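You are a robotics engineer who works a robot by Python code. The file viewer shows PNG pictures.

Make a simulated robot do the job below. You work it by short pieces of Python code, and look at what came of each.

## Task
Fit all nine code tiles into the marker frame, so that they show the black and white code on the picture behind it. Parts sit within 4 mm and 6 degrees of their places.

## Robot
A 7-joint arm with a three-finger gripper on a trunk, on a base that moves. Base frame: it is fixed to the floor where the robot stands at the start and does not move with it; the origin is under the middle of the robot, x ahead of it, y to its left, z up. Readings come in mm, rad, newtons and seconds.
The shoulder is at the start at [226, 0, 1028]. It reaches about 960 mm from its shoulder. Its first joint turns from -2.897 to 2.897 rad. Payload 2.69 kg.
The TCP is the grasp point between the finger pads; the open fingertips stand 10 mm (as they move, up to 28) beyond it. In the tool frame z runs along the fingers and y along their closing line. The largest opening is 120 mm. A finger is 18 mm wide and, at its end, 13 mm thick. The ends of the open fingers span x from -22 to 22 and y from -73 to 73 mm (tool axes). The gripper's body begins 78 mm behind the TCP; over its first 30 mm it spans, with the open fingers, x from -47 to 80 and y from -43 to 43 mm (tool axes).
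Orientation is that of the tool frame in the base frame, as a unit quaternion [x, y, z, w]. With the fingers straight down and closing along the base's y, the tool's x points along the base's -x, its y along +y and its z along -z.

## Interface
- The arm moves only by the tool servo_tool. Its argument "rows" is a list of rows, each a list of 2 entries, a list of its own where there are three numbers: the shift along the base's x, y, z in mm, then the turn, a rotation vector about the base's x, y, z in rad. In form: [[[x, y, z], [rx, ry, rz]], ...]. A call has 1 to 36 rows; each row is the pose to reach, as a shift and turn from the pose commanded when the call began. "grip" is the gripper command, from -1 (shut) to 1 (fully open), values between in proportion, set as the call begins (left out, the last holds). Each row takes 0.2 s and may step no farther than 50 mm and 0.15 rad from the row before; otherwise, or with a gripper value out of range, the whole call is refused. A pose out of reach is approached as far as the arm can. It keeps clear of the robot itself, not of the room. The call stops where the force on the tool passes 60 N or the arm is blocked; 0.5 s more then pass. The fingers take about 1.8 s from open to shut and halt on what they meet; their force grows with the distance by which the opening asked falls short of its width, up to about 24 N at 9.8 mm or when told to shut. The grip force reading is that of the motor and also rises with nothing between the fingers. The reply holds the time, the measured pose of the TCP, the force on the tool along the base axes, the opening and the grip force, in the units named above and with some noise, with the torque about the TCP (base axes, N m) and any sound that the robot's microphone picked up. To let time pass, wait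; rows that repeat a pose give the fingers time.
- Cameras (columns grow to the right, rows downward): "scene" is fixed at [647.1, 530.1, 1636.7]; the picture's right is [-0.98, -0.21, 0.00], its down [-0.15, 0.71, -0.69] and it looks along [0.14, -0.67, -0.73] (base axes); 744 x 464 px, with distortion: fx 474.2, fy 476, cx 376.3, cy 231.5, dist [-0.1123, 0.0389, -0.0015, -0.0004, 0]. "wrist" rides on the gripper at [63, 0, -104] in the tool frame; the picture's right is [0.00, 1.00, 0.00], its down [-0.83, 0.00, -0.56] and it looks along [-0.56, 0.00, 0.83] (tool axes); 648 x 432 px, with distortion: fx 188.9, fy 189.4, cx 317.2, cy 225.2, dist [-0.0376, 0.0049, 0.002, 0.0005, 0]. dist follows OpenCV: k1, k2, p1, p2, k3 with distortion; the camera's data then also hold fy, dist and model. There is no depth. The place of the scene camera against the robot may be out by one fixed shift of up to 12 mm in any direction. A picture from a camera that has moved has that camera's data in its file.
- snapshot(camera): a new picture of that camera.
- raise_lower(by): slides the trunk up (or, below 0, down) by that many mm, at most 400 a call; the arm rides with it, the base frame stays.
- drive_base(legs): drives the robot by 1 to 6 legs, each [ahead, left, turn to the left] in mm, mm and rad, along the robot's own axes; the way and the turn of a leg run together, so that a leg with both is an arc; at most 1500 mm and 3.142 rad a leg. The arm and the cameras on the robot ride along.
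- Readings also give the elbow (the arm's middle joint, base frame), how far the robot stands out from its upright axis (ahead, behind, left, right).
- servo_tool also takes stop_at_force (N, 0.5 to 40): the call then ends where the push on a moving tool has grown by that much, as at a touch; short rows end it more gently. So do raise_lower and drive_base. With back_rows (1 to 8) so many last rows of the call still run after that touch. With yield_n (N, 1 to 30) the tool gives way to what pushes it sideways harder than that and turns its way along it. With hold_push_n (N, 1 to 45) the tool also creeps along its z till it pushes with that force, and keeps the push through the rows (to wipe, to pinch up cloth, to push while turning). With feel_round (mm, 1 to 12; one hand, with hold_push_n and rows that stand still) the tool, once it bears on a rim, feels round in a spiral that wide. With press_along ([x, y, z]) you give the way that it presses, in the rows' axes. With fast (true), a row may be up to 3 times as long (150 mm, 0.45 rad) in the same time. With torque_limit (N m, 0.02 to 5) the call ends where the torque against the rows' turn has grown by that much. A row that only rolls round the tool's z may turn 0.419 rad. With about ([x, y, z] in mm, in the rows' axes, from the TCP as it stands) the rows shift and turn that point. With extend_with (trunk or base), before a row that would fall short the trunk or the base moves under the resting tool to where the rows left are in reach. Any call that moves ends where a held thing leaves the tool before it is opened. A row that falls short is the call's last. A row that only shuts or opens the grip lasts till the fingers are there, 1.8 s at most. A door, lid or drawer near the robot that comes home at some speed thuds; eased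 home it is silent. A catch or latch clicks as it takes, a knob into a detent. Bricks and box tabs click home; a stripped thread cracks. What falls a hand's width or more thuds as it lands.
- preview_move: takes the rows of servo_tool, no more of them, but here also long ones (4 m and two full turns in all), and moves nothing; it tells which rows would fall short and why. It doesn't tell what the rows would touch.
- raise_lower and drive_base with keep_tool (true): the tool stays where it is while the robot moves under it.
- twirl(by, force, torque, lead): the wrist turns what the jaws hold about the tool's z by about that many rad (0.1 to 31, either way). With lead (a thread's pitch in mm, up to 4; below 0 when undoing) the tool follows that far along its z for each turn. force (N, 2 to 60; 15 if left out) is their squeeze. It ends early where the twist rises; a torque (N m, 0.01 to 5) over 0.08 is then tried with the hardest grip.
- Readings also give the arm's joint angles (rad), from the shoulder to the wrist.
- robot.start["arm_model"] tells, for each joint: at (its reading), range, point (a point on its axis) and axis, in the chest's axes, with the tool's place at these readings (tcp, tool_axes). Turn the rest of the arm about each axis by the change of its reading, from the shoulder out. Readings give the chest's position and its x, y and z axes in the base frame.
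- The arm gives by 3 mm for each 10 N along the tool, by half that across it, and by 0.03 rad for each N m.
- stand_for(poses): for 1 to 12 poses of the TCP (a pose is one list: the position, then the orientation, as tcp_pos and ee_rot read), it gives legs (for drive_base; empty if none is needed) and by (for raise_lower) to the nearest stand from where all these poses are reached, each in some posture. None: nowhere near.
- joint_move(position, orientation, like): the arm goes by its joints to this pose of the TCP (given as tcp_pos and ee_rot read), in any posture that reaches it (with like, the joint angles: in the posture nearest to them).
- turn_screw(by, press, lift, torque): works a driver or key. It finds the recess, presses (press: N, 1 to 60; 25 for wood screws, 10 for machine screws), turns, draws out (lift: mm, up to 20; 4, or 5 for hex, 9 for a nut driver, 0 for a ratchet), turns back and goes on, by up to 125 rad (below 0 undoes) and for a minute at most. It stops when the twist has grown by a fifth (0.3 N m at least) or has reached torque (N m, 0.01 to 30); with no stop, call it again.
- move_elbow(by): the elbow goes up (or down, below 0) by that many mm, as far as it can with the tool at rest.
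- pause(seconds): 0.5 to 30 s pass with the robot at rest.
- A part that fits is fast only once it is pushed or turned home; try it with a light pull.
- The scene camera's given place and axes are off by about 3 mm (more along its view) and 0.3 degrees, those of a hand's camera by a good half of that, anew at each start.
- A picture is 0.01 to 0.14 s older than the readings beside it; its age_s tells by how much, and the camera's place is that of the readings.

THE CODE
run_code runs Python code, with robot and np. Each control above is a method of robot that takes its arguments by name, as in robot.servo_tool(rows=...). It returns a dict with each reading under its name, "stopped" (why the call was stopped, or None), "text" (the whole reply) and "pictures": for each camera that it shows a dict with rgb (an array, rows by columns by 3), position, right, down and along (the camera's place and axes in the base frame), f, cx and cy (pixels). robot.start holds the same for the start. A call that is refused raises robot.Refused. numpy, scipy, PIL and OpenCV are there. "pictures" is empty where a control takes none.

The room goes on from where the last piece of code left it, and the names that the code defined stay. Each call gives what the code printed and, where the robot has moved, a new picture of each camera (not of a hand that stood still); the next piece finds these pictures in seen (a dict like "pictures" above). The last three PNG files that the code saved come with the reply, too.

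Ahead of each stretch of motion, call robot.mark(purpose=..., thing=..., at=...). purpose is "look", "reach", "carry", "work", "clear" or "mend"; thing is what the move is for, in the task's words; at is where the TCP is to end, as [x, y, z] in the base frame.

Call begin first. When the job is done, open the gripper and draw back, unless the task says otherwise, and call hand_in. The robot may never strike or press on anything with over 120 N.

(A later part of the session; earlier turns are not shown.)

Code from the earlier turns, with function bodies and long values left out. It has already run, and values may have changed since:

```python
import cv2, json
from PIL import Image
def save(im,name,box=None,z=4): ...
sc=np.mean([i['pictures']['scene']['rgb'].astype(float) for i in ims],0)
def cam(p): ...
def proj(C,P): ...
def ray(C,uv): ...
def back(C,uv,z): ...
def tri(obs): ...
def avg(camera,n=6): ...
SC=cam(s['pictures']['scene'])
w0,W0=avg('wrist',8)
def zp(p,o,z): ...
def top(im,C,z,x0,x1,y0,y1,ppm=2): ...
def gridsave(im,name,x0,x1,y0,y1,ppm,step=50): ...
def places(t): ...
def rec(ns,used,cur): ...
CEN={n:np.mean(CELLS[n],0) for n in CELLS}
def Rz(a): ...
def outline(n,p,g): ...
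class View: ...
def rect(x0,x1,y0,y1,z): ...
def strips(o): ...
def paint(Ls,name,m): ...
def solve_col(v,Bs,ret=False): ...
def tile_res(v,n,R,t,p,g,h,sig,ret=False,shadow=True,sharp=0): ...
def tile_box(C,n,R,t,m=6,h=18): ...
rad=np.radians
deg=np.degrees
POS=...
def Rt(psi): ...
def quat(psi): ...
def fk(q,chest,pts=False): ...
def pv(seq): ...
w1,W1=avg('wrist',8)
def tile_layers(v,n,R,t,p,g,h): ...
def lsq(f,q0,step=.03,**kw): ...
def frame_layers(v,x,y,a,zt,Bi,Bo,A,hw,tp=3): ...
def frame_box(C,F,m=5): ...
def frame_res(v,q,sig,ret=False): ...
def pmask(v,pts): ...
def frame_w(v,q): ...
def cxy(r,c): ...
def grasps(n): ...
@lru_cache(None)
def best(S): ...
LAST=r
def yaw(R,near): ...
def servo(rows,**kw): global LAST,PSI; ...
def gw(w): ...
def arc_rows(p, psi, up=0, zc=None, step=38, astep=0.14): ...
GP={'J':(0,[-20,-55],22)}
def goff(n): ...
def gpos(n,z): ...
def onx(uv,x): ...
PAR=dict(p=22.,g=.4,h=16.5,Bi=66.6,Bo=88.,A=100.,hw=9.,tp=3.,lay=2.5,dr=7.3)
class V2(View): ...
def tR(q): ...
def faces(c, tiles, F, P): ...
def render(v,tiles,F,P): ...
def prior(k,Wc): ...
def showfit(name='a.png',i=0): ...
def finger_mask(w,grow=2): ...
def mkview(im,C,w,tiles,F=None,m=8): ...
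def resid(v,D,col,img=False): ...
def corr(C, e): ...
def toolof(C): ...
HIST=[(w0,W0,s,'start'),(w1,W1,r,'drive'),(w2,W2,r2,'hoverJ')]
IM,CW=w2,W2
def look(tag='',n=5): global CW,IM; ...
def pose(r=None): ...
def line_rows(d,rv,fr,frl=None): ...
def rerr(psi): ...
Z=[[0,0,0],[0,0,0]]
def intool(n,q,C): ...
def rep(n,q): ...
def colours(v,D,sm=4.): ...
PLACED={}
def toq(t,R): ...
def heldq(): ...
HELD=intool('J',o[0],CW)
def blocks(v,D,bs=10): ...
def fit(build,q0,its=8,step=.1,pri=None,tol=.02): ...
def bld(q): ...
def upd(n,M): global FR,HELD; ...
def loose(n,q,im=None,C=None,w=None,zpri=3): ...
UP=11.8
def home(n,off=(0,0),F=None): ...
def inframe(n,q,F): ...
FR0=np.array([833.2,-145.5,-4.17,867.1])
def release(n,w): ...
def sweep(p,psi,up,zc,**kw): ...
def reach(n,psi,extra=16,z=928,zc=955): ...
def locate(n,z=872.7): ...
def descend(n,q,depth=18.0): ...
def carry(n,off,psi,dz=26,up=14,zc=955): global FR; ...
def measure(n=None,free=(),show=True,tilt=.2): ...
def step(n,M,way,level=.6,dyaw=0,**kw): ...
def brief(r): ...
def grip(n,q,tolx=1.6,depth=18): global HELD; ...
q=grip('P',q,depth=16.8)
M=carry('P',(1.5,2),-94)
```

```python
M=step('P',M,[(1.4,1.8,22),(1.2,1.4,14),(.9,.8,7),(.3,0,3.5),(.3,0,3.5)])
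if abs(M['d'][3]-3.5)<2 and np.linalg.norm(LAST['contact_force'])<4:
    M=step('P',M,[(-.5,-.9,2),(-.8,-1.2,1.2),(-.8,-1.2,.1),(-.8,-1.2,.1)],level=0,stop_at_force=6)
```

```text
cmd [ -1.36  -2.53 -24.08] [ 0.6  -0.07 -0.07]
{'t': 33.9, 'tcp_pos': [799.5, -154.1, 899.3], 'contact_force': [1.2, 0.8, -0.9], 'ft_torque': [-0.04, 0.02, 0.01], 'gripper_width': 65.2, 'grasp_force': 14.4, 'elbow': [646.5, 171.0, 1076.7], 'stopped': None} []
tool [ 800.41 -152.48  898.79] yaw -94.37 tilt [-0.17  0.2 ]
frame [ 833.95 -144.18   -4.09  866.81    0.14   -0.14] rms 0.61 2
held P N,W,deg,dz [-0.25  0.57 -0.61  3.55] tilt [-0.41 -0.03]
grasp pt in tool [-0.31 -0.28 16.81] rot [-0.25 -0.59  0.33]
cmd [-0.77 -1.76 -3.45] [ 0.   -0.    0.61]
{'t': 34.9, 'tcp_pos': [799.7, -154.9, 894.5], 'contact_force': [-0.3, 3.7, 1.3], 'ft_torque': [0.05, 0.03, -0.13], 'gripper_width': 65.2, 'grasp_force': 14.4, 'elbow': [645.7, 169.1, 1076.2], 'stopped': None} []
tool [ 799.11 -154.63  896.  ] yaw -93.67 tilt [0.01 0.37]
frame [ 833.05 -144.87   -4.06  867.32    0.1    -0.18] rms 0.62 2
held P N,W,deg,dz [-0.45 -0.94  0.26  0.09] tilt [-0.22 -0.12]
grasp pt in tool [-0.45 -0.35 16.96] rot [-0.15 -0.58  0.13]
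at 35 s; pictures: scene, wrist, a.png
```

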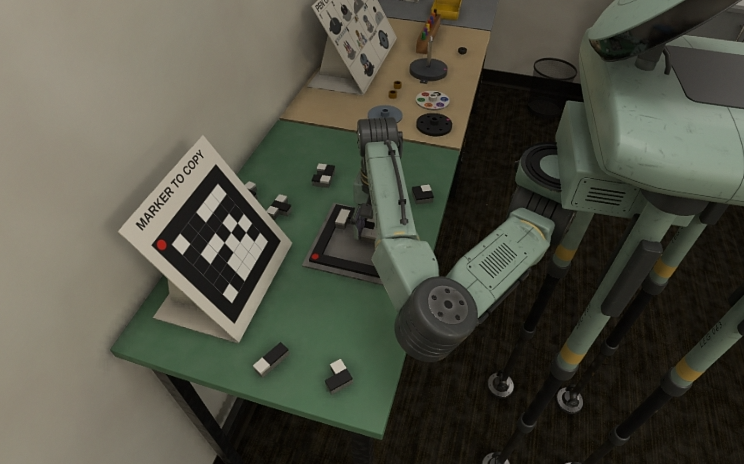

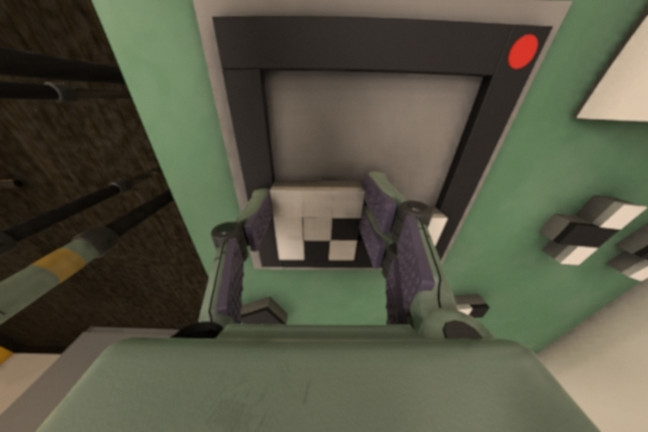

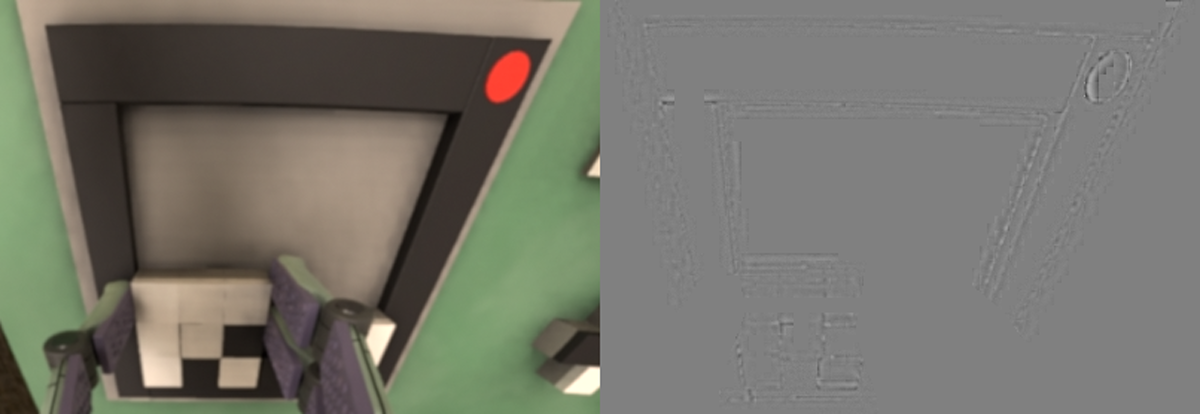

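```python
PLACED['P']=M['d'][:3].copy();upd('P',M);M=release('P',74)
h=[h for h in HIST if h[3]=='hoverP'][0]
for n in 'TS':
    q=[POS[n][0],POS[n][1],deg(POS[n][2]),871.6]
    for i in range(3): o=loose(n,q,h[0],h[1],65,.05);q=o[0]
    print(n,*o);POS[n]=[q[0],q[1],rad(q[2])]
showfit('b.png')
z=8;im=cv2.resize(np.clip(sc[190:420,525:675]*1.6,0,255).astype(np.uint8),None,fx=5,fy=5,interpolation=cv2.INTER_CUBIC)
t0_=np.array([477.5,191.9,1068.7]);SC2=dict(SC,c=SC['c']+[2,6,0])
for (xa,xb,yh,za,zb,col) in [(-47,47,43,78,108,(255,0,0)),(45,70,22,120,150,(255,255,0))]:
    P=[np.array([x,y,zz]) for x in(xa,xb) for y in(-yh,yh) for zz in(za,zb)]
    for a in P:
        for b in P:
            if (a!=b).sum()==1:
                u=(proj(SC2,np.array([a,b])+t0_)-[525,190]+.5)*5;cv2.line(im,tuple(u[0].astype(int).tolist()),tuple(u[1].astype(int).tolist()),col,1)
Image.fromarray(im).save('c.png')
save(np.vstack([w1[190:260,440:648],w0[205:275,290:498]])*3,'d.png',z=6)
```

```text
{'t': 35.9, 'tcp_pos': [799.6, -154.8, 894.5], 'contact_force': [0.1, -0.2, 0.0], 'ft_torque': [-0.02, -0.01, 0.01], 'gripper_width': 74.1, 'grasp_force': 0.0, 'elbow': [645.7, 169.1, 1076.2], 'stopped': None} ['mean force: [0.08, -0.13, -0.25]']
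tool [ 798.97 -154.57  895.97] yaw -93.74 tilt [-0.03  0.39]
frame [ 832.97 -144.86   -4.06  867.4     0.01   -0.16] rms 0.6 7
   J [-0.53 -0.17 -0.06] sd [0.04 0.05 0.07]
   L [ 0.59 -0.13 -0.37] sd [0.29 0.58 0.8 ]
   P [-0.43 -0.83  0.13] sd [0.04 0.03 0.07]
T [1043.92 -203.04   80.7   871.58] [0.08 0.04 0.08 0.05] 0.63 0
S [1135.31 -229.29  -21.07  871.58] [0.11 0.06 0.1  0.05] 0.9 0
at 36 s; pictures: scene, wrist, b.png, c.png, d.png
```

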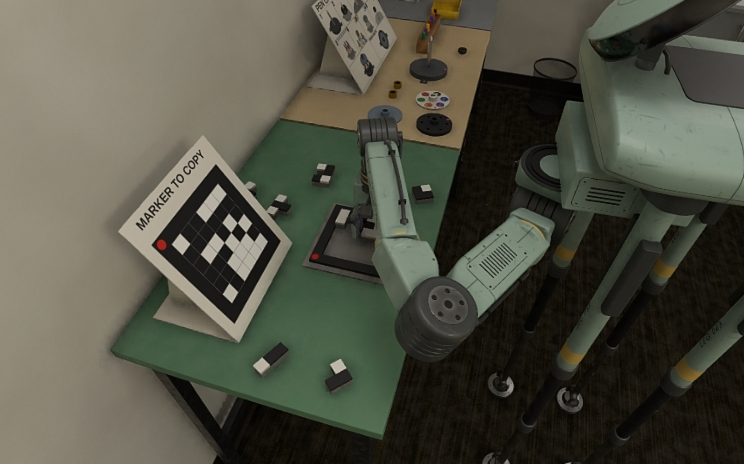

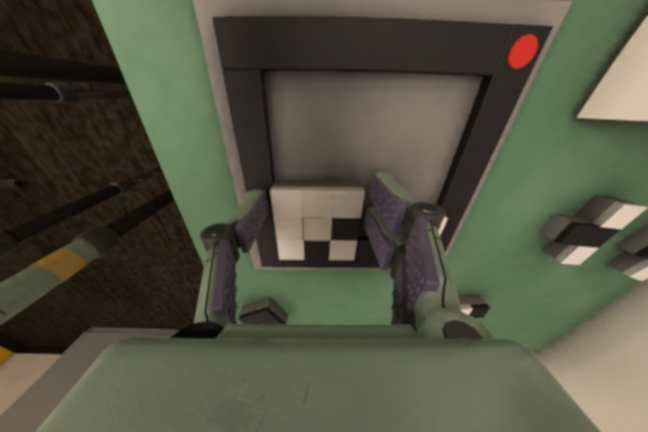

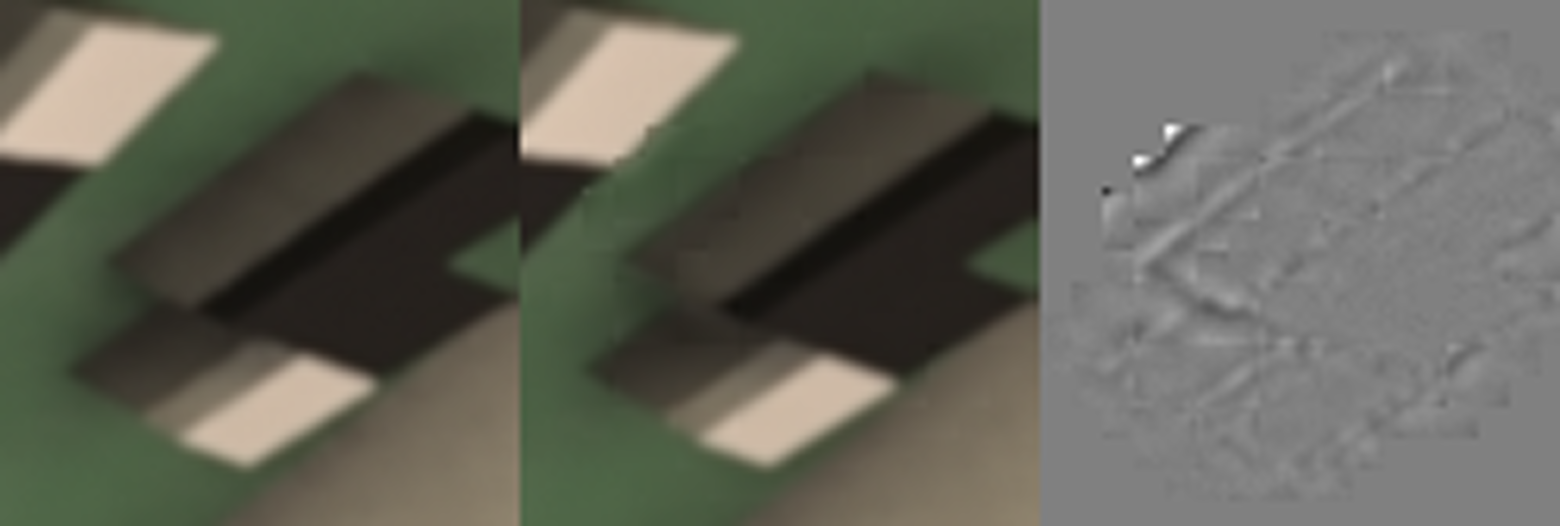

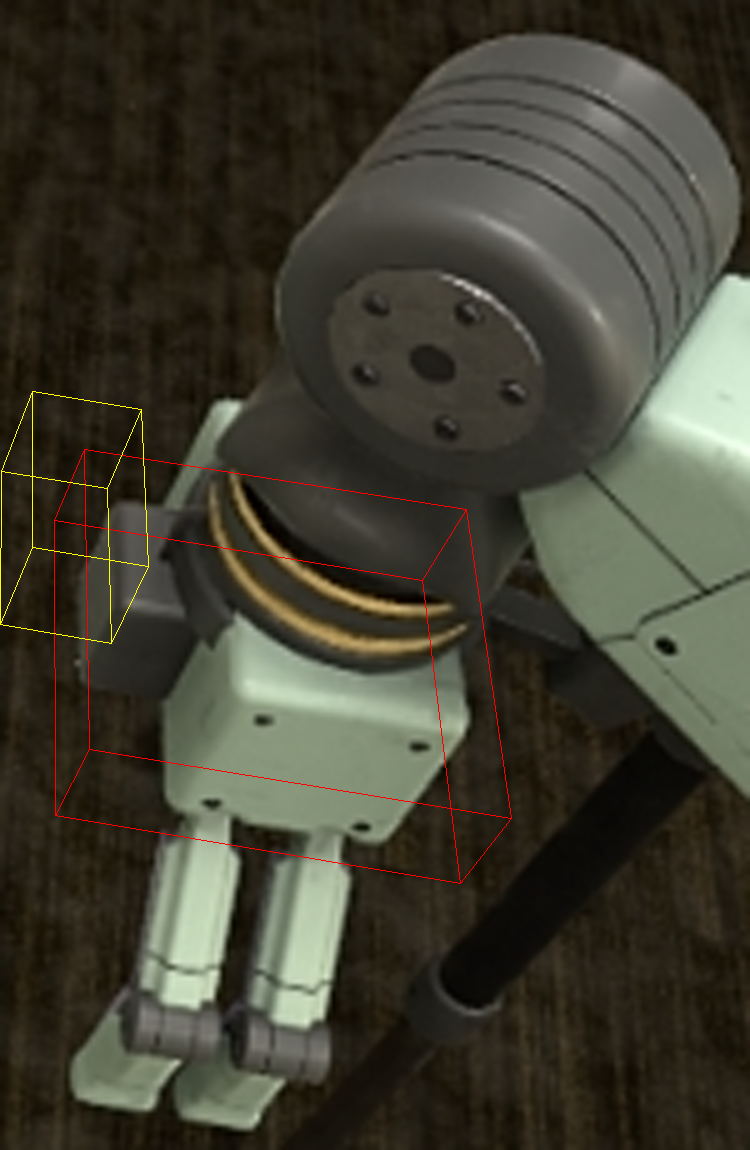

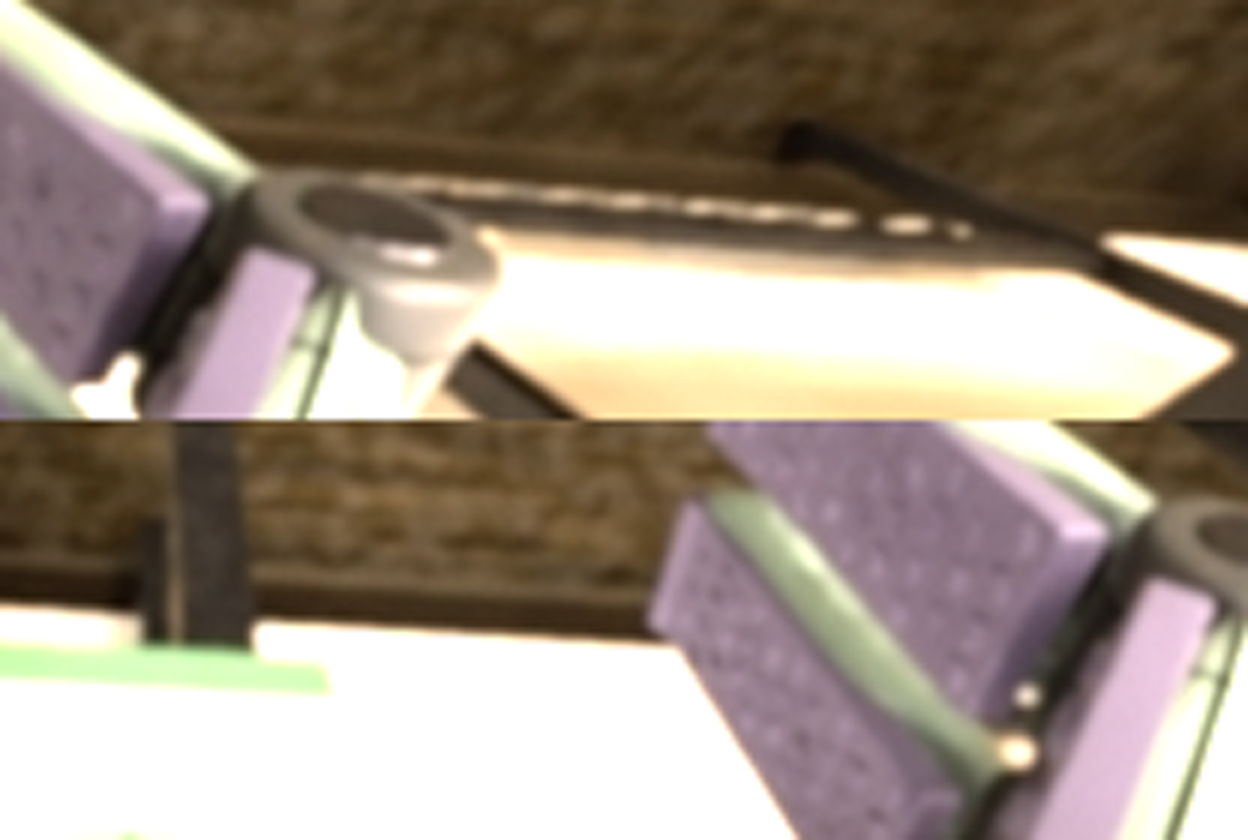

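```python
PLACED['J']=np.array([-.55,-.45,0]);PLACED['L']=np.array([.55,-.25,-.15])
GP['S']=(0,[32.6,22],44)
reach('S',-21,extra=14);q=locate('S')
```

```text
{'t': 38.9, 'tcp_pos': [1127.5, -218.2, 926.5], 'contact_force': [0.3, 0.4, 0.1], 'ft_torque': [0.0, 0.02, -0.04], 'gripper_width': 58.1, 'grasp_force': 0.0, 'elbow': [815.4, -47.7, 1109.9], 'stopped': None} []
tool [1128.17 -217.31  927.24] yaw -21.0 tilt [-0.12  0.36]
S [1137.41 -229.85  -21.42  873.19] [0.09 0.06 0.09 0.19] 0.37 1
grasp pt in tool [-2.03  2.41 54.06] rot [ 0.29 -0.24  0.42]
at 39 s; pictures: scene, wrist, b.png
```

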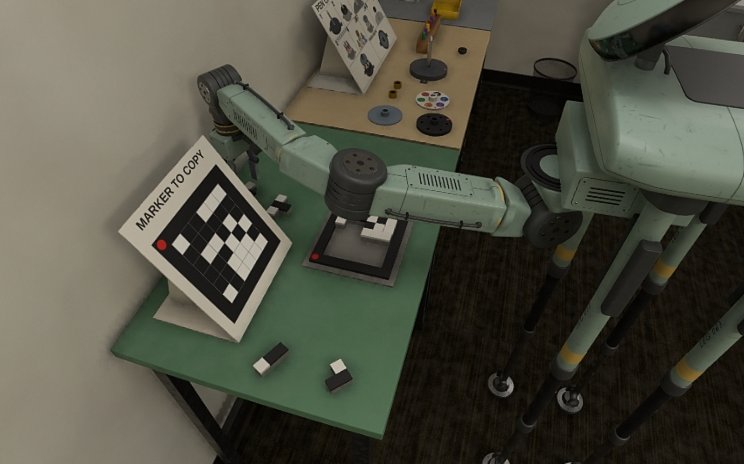

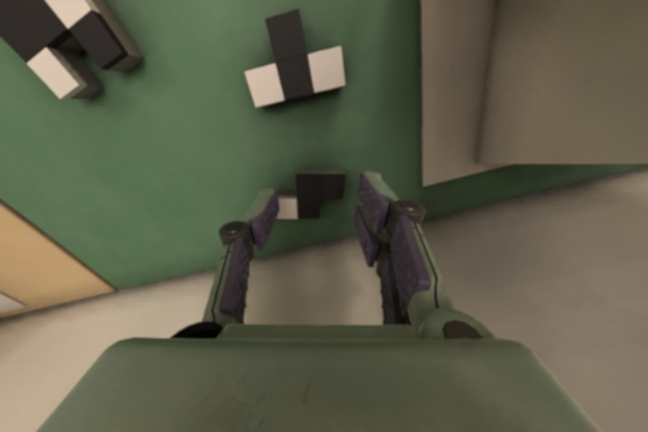

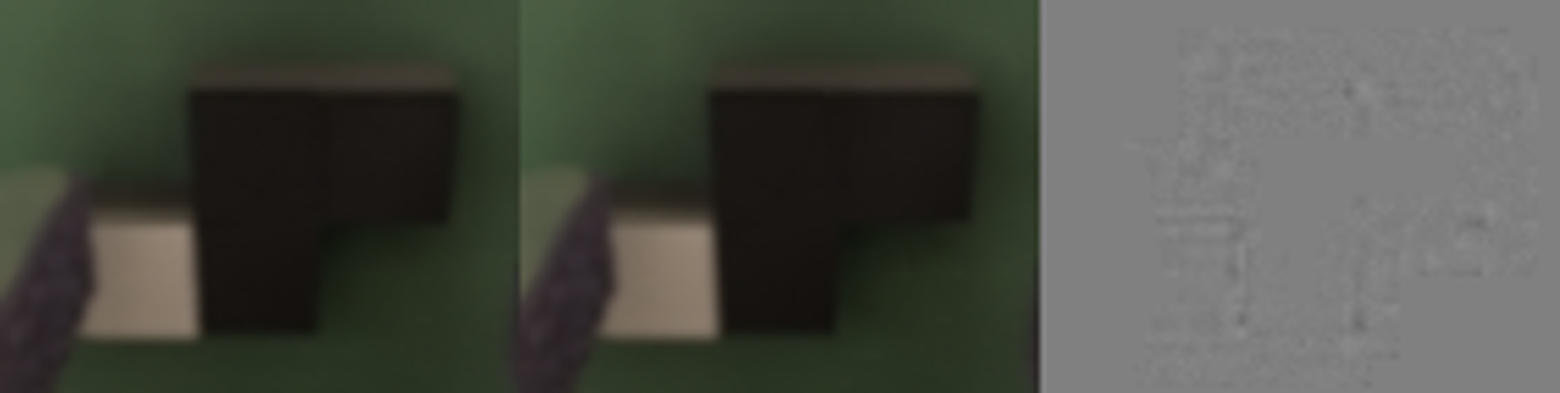

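```python
q=descend('S',q,17.8);q=grip('S',q,depth=17.8);M=carry('S',(-1.5,2),-4)
```

```text
{'t': 40.1, 'tcp_pos': [1130.1, -215.6, 890.7], 'contact_force': [0.0, -0.3, -0.7], 'ft_torque': [0.02, -0.01, 0.0], 'gripper_width': 58.1, 'grasp_force': 0.1, 'elbow': [813.4, -43.5, 1094.0], 'stopped': None} []
tool [1131.16 -214.57  890.8 ] yaw -21.44 tilt [ 0.02 -0.2 ]
S [1137.09 -229.21  -21.08  873.35] [0.07 0.07 0.11 0.16] 0.41 2
grasp pt in tool [ 0.62 -0.48 17.45] rot [-0.17  0.09 -0.36]
{'t': 40.8, 'tcp_pos': [1130.1, -215.5, 890.9], 'contact_force': [-0.1, -0.7, 0.8], 'ft_torque': [0.01, -0.02, -0.01], 'gripper_width': 43.2, 'grasp_force': 17.2, 'elbow': [813.4, -43.5, 1094.0], 'stopped': None} ['mean force: [-0.25, -0.1, 0.0]']
tool [1131.1  -214.56  890.92] yaw -21.44 tilt [ 0.04 -0.19]
S [1137.33 -229.17  -21.16  873.08] [0.1  0.1  0.18 0.2 ] 0.4 3
grasp pt in tool [ 0.35 -0.33 17.84] rot [-0.16  0.11 -0.27]
{'t': 43.5, 'tcp_pos': [866.3, -124.0, 923.3], 'contact_force': [0.2, -0.3, 0.0], 'ft_torque': [0.04, 0.01, -0.01], 'gripper_width': 43.2, 'grasp_force': 14.2, 'elbow': [638.2, 156.4, 1139.9], 'stopped': None} []
tool [ 865.22 -124.16  922.39] yaw -4.08 tilt [ 0.08 -0.06]
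frame [ 832.53 -145.31   -4.15  865.86    0.1     0.23] rms 0.91 2
held S N,W,deg,dz [-2.    1.36  0.14 27.09] tilt [ 0.25 -0.11]
grasp pt in tool [ 0.37 -0.16 17.77] rot [-0.3  -0.01 -0.08]
at 43 s; pictures: scene, wrist, b.png, a.png
```

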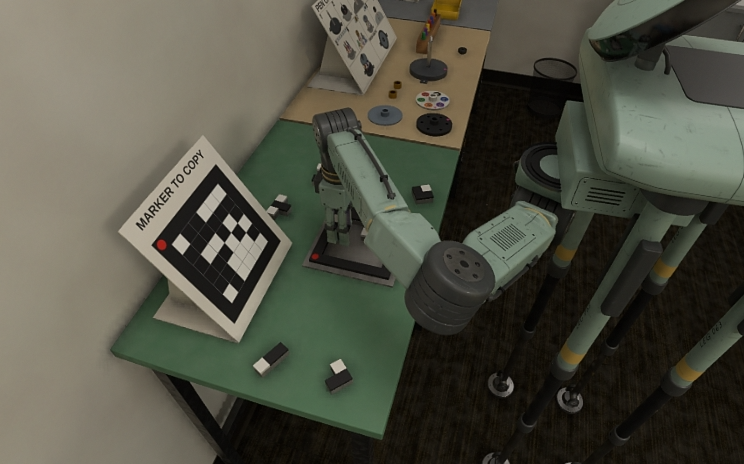

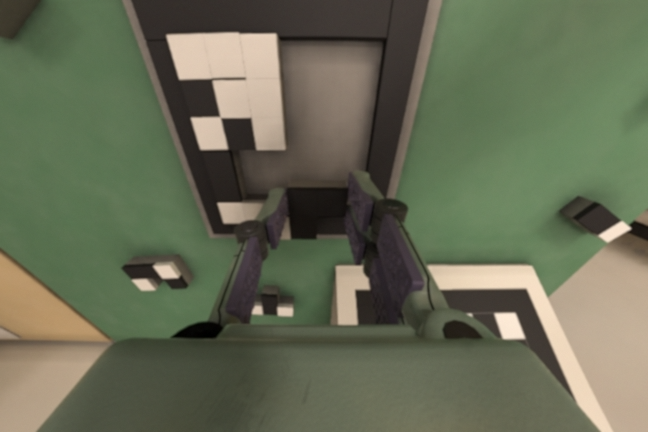

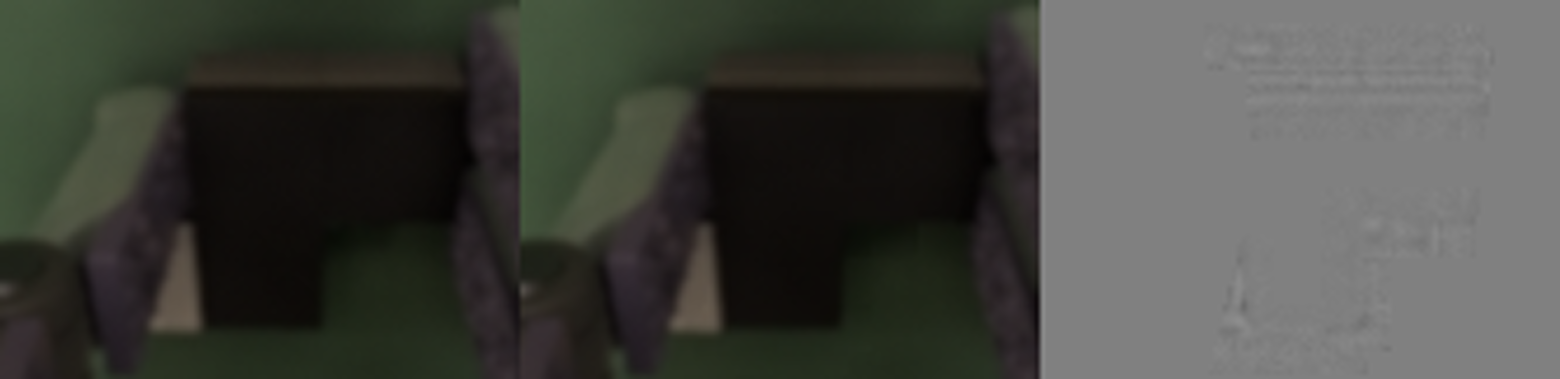

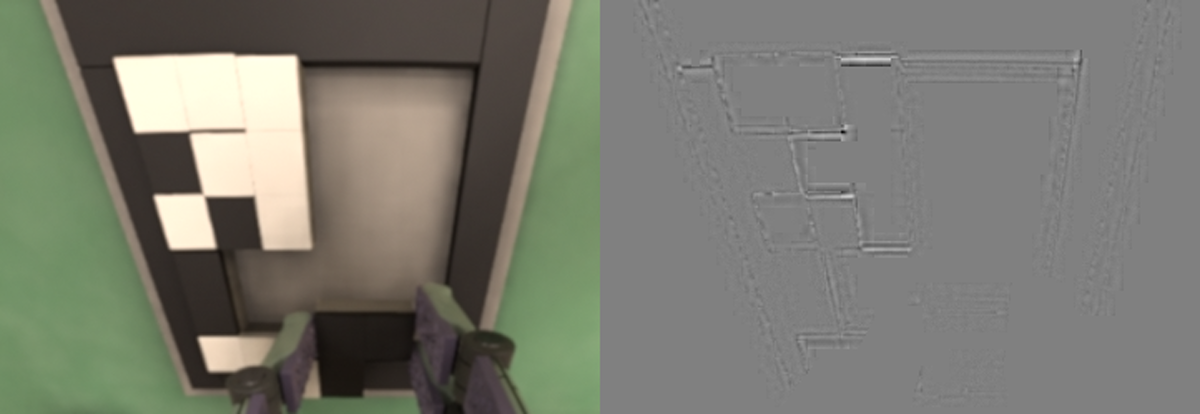

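```python
PAR.update(lay=4.5,h=20.3)
def remeasure(n):
    M=measure(n,free=list(PLACED))
    return M
upd('S',M);M=remeasure('S')
for m in PLACED: PLACED[m]=M[m]
save(IM*1.2,'b.png',(150,20,310,240),5)
```

```text
frame [ 832.3  -145.13   -4.18  865.87   -0.17    0.03] rms 0.57 3
   J [-0.3  -0.53  0.09] sd [0.04 0.04 0.05]
   L [ 0.53  0.09 -0.17] sd [0.06 0.05 0.09]
   P [ 0.3  -1.16  0.06] sd [0.03 0.04 0.05]
held S N,W,deg,dz [-2.12  1.11  0.19 27.44] tilt [ 0.34 -0.4 ]
grasp pt in tool [ 0.87 -0.11 17.34] rot [-0.42 -0.29 -0.09]
at 43 s; pictures: a.png, b.png
```

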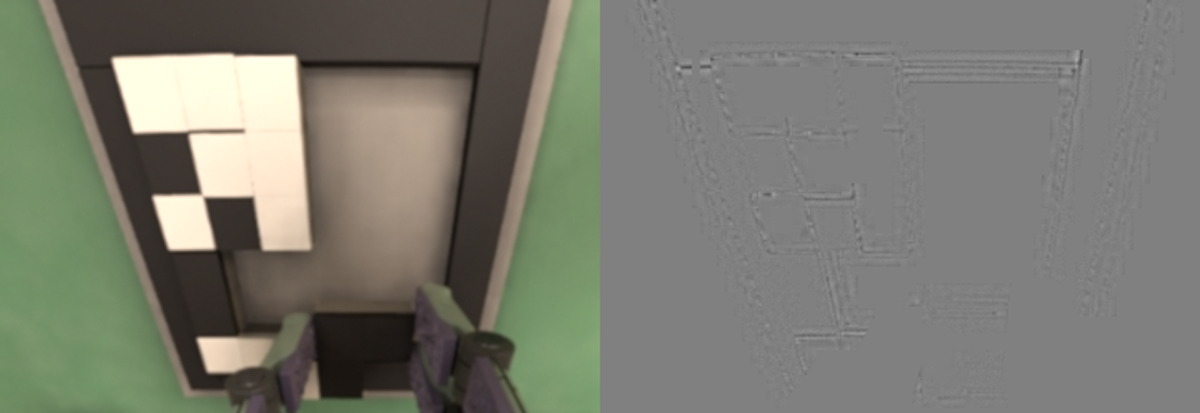

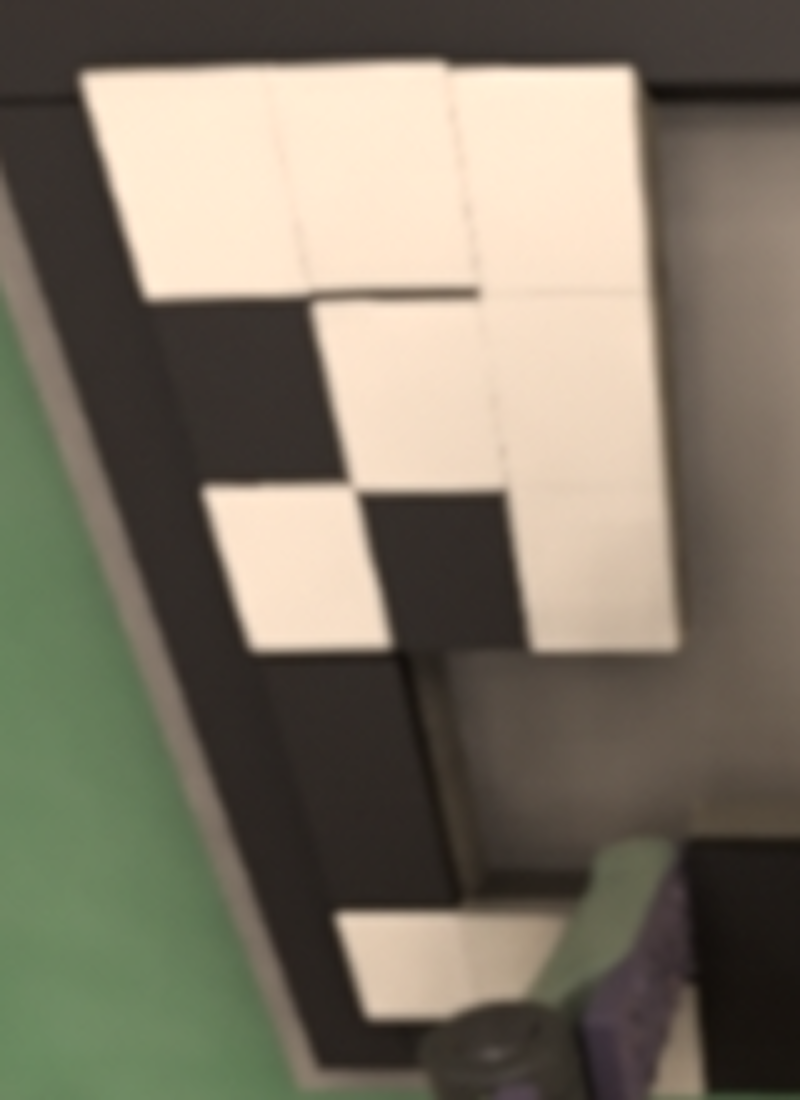

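```python
M=step('S',M,[(-1.8,1.4,22),(-1.3,1.5,14),(-.9,1.5,7),(-.4,1.5,3.5),(-.4,1.5,3.5)])
if abs(M['d'][3]-3.5)<2 and np.linalg.norm(LAST['contact_force'])<4:
    M=step('S',M,[(.4,1.5,2),(.7,1.5,1.2),(.7,1.5,.1),(.7,1.5,.1)],level=0,stop_at_force=6)
```

```text
cmd [  1.86   0.39 -23.95] [-0.3   0.26 -0.19]
{'t': 44.7, 'tcp_pos': [868.6, -123.4, 897.6], 'contact_force': [0.1, 0.9, -0.3], 'ft_torque': [-0.01, -0.01, 0.0], 'gripper_width': 43.2, 'grasp_force': 14.6, 'elbow': [641.0, 160.3, 1123.9], 'stopped': None} []
tool [ 868.13 -122.16  897.13] yaw -4.03 tilt [-0.35 -0.14]
frame [ 833.36 -144.26   -4.13  865.81   -0.11   -0.09] rms 0.61 6
held S N,W,deg,dz [-0.2   2.34  0.12  1.69] tilt [ 0.34 -0.17]
grasp pt in tool [ 0.63 -0.15 17.73] rot [-0.52 -0.49 -0.03]
cmd [ 0.87 -0.88 -1.59] [-0.    0.   -0.12]
{'t': 45.7, 'tcp_pos': [868.4, -124.7, 896.5], 'contact_force': [-1.0, -0.4, 1.9], 'ft_torque': [-0.01, 0.02, 0.01], 'gripper_width': 43.2, 'grasp_force': 14.2, 'elbow': [642.4, 156.4, 1126.2], 'stopped': None} []
tool [ 868.37 -123.22  897.61] yaw -4.1 tilt [-0.27 -0.14]
frame [ 833.6  -144.11   -4.2   867.13   -0.12   -0.04] rms 0.65 1
held S N,W,deg,dz [0.02 1.1  0.16 0.63] tilt [ 0.32 -0.5 ]
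grasp pt in tool [ 0.49 -0.23 18.07] rot [-0.51 -0.74 -0.07]
at 46 s; pictures: scene, wrist, a.png
```

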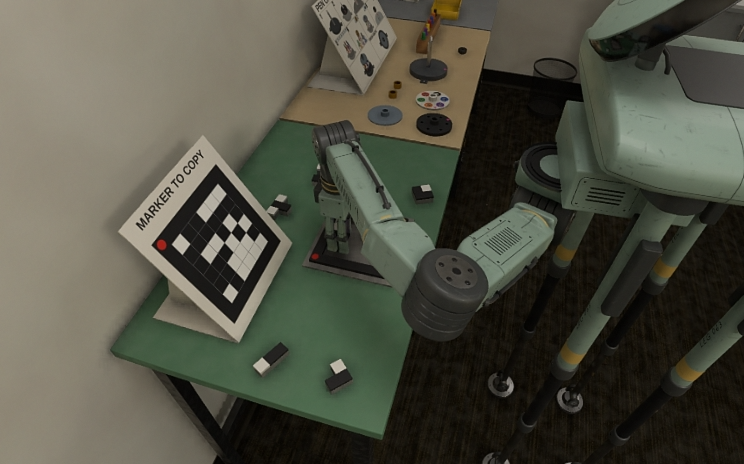

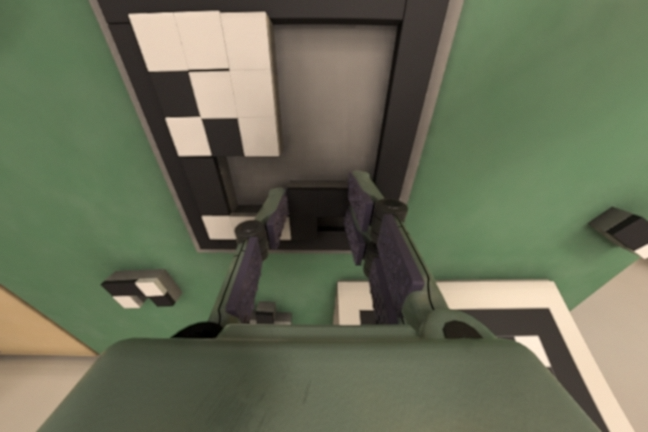

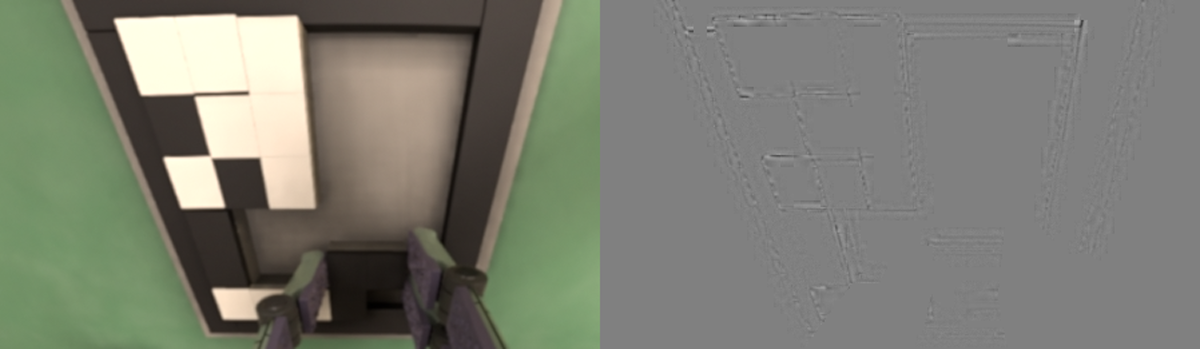

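```python
M=step('S',M,[(.9,1.3,.9),(.9,1.3,.9),(.9,1.3,.9)],level=0,dyaw=.1);upd('S',M);M2=remeasure('S');save(IM*1.5,'b.png',(195,150,400,260),6)
```

```text
cmd [0.9  0.15 0.27] [-0.    0.   -0.07]
{'t': 46.4, 'tcp_pos': [868.5, -124.6, 896.6], 'contact_force': [-2.2, -0.1, 1.1], 'ft_torque': [-0.03, 0.07, -0.03], 'gripper_width': 43.2, 'grasp_force': 14.1, 'elbow': [642.4, 156.4, 1126.2], 'stopped': None} ['mean force: [-2.41, -0.5, 0.9]']
tool [ 868.06 -123.02  897.16] yaw -4.16 tilt [-0.6  -0.15]
frame [ 833.07 -143.99   -4.19  866.61   -0.13    0.06] rms 0.63 1
held S N,W,deg,dz [0.2  1.15 0.08 0.48] tilt [ 0.31 -0.4 ]
grasp pt in tool [ 0.38 -0.25 18.36] rot [-0.53 -0.96 -0.05]
frame [ 833.   -144.03   -4.22  866.64   -0.11    0.05] rms 0.61 2
   J [-0.17 -0.48  0.1 ] sd [0.03 0.03 0.04]
   L [ 0.56  0.15 -0.19] sd [0.06 0.04 0.08]
   P [ 0.39 -1.12  0.05] sd [0.03 0.04 0.04]
held S N,W,deg,dz [0.36 1.2  0.13 0.23] tilt [ 0.28 -0.59]
grasp pt in tool [ 0.28 -0.28 18.61] rot [-0.52 -1.15 -0.08]
at 46 s; pictures: scene, wrist, a.png, b.png
```

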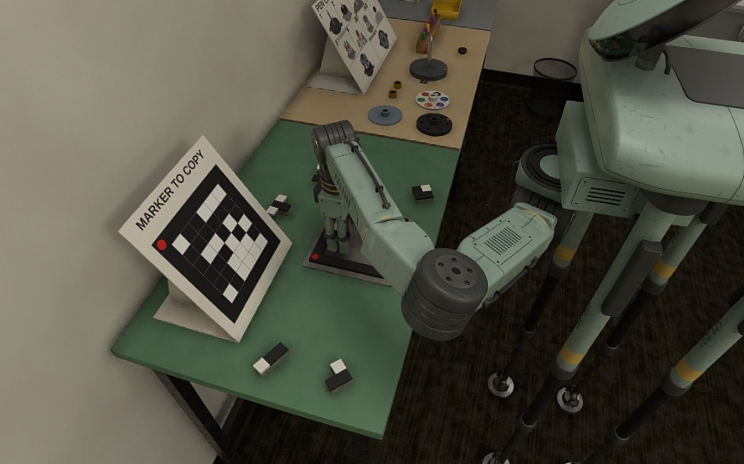

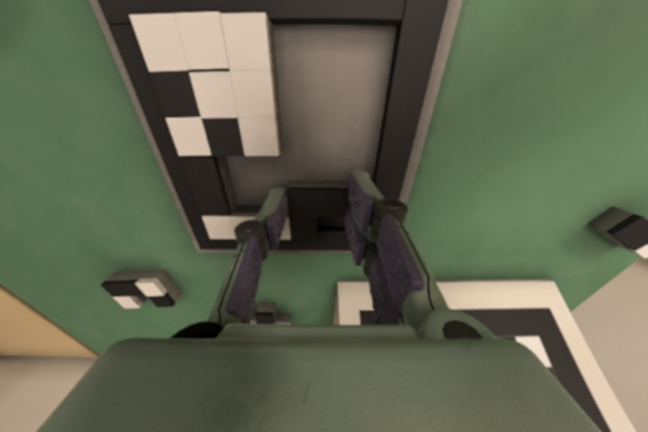

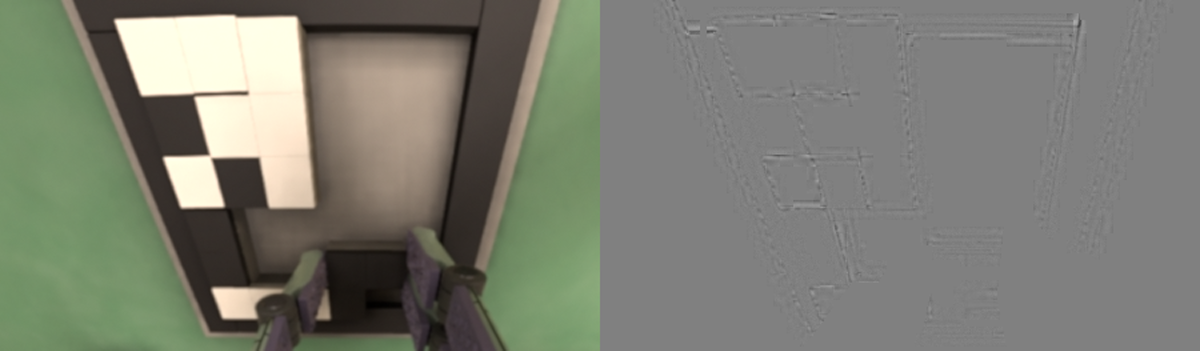

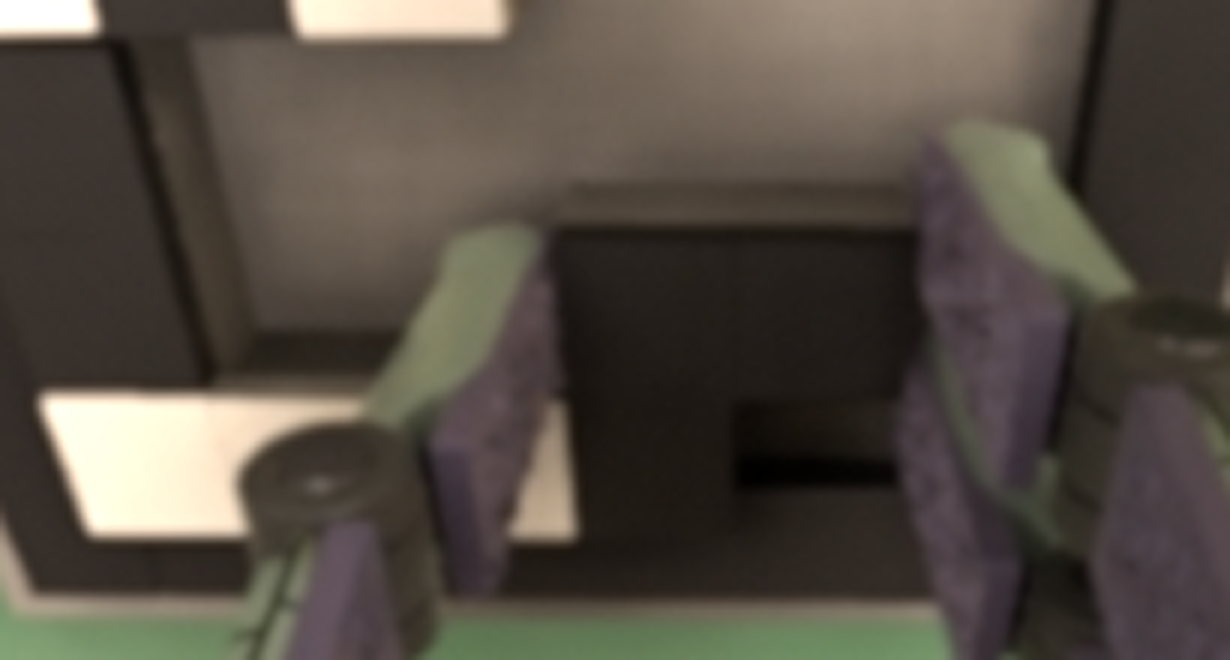

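```python
PLACED['S']=M2['d'][:3].copy();M=release('S',54)
def scene_of(F,pl,up):
    R=tR(F);o=np.array([F[0],F[1],F[3]])
    return {m:toq(o+R@np.r_[cxy(*CEN[m])+d[:2],up],R@Rz(rad(d[2]))) for m,d in pl.items()}
def calib(tag,names):
    h=[h for h in HIST if h[3]==tag][-1];im,C=h[:2]
    def sc_(q): return scene_of(q[:6],{m:q[12+3*i:15+3*i] for i,m in enumerate(names)},q[6]),q[:6],dict(PAR,Bi=q[7],hw=q[8],h=q[6]+q[8],g=q[9],lay=q[10],A=q[11])
    q0=np.r_[FR0,0,0,UP,66.6,8.8,.4,4.5,100,np.concatenate([PLACED[m] for m in names])]
    v=mkview(im,C,h[2]['gripper_width'],*sc_(q0)[:2])
    q0[:4]=fit(lambda q:[(v,C,*sc_(np.r_[q,q0[4:]]))],q0[:4],25,tol=.05)[0]
    q,sd,e,it=fit(lambda q:[(v,C,*sc_(q))],q0,8,pri=[3,3,1,2,.3,.3,1,.5,1,.2,1,.5]+[1]*(3*len(names)))
    print(tag,q[:6],'UP,Bi,hw,g,lay,A',q[6:12],{m:q[12+3*i:15+3*i] for i,m in enumerate(names)},e)
calib('relJ','J');calib('relL','JL');calib('relP','JLP');calib('relS','JLPS')
```

```text
{'t': 47.2, 'tcp_pos': [870.5, -124.0, 897.3], 'contact_force': [0.0, -0.2, -0.5], 'ft_torque': [0.0, 0.0, 0.0], 'gripper_width': 54.3, 'grasp_force': 0.1, 'elbow': [642.4, 156.4, 1126.2], 'stopped': None} ['mean force: [-1.29, -0.27, 0.09]']
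tool [ 869.11 -122.6   897.23] yaw -4.1 tilt [ 0.02 -0.07]
frame [ 833.07 -143.87   -4.16  866.66   -0.13   -0.12] rms 0.62 3
   J [-0.2  -0.47  0.09] sd [0.03 0.03 0.04]
   L [ 0.58  0.14 -0.13] sd [0.05 0.05 0.09]
   P [ 0.38 -1.12  0.05] sd [0.03 0.04 0.04]
   S [0.26 1.27 0.1 ] sd [0.04 0.06 0.1 ]
relJ [ 833.35 -144.87   -4.17  867.5     0.      0.13] UP,Bi,hw,g,lay,A [12.19 66.48  8.57  0.49  7.49 99.79] {'J': array([-0.89, -0.65,  0.01])} 0.49
relL [ 833.78 -145.08   -4.14  866.9     0.03    0.06] UP,Bi,hw,g,lay,A [11.25 66.73  8.7   0.35  5.38 99.51] {'J': array([-0.52, -0.49,  0.03]), 'L': array([ 0.64, -0.  , -0.19])} 0.59
relP [ 832.95 -144.86   -4.06  867.43    0.01   -0.13] UP,Bi,hw,g,lay,A [11.21 66.57  8.58  0.37  6.19 99.61] {'J': array([-0.54, -0.66,  0.04]), 'L': array([ 0.88, -0.27,  0.13]), 'P': array([-0.43, -1.21,  0.23])} 0.58
relS [ 833.25 -143.96   -4.15  866.72   -0.05    0.01] UP,Bi,hw,g,lay,A [ 11.    66.78   9.47   0.32   6.01 100.09] {'J': array([-0.48, -0.83,  0.07]), 'L': array([ 0.85, -0.47,  0.08]), 'P': array([ 0.14, -1.29,  0.03]), 'S': array([ 0.79,  1.28, -0.22])} 0.55
at 47 s; pictures: scene, wrist, a.png
```

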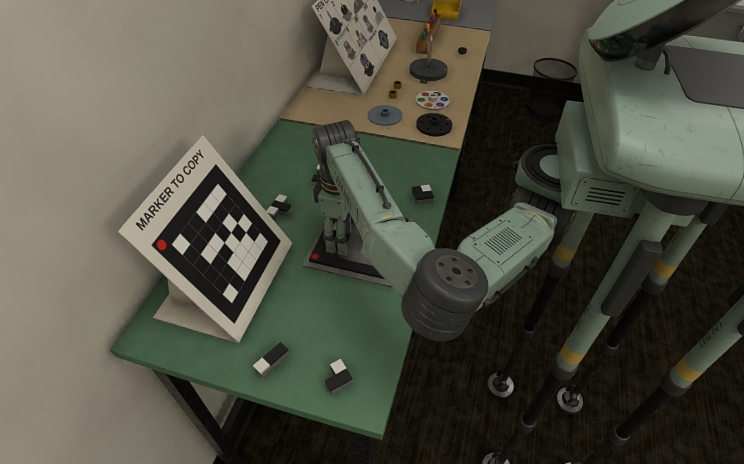

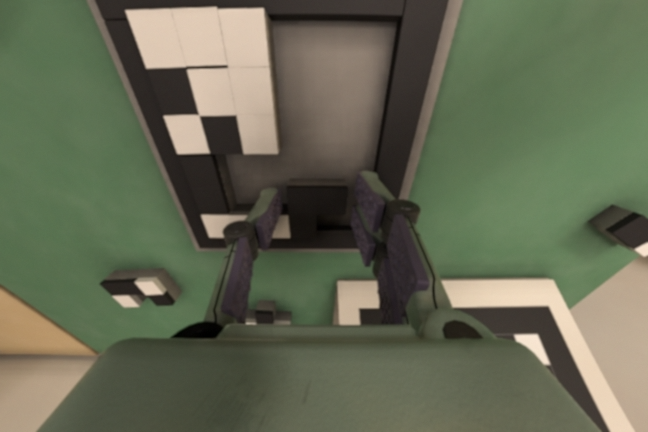

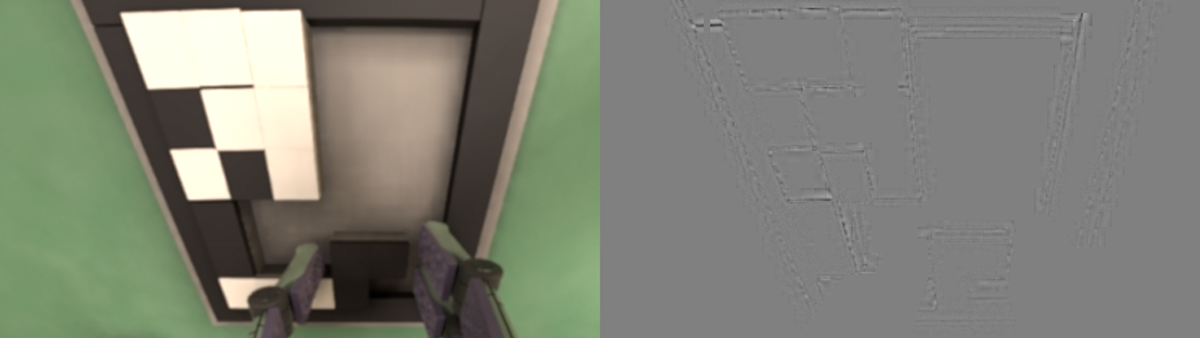

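```python
UP=11.1;PAR.update(h=20,hw=8.9,lay=5.8,g=.36,A=99.8,Bi=66.65)
PLACED.update(J=np.array([-.5,-.8,.07]),L=np.array([.85,-.4,0]),P=np.array([.15,-1.28,.03]),S=np.array([.78,1.28,-.15]))
GP['O']=(-90,[22,-22],44);POS['O']=[720.5,-320,rad(23.2)]
reach('O',-66.8,extra=14);q=locate('O')
for tag,n,q0 in (('gripJ','J',[882.7,62.7,-57.1,872.3]),('atJ','J',[883.6,62.8,-57.3,872.3]),('gripP','P',[849,-339.3,143.8,872.3]),('atP','P',[849,-338.4,144,872.6])):
    h=[h for h in HIST if h[3]==tag][-1];print(tag,loose(n,q0,h[0],h[1],h[2]['gripper_width'])[0])
```

```text
{'t': 49.8, 'tcp_pos': [721.9, -321.7, 927.4], 'contact_force': [-0.5, -0.4, 0.8], 'ft_torque': [0.03, -0.05, 0.04], 'gripper_width': 58.0, 'grasp_force': 0.0, 'elbow': [761.5, 36.6, 1151.7], 'stopped': None} []
tool [ 720.76 -319.56  928.27] yaw -66.95 tilt [-0.23  0.43]
O [ 719.06 -319.35   22.93  872.85] [0.03 0.06 0.09 0.16] 0.41 2
grasp pt in tool [ 0.39 -1.44 55.43] rot [-0.04 -0.49  0.11]
gripJ [882.71  62.7  -57.07 872.21]
atJ [883.57  62.9  -57.34 872.11]
gripP [ 849.16 -339.04  143.77  871.87]
atP [ 849.12 -338.33  144.02  872.47]
at 50 s; pictures: scene, wrist, b.png
```

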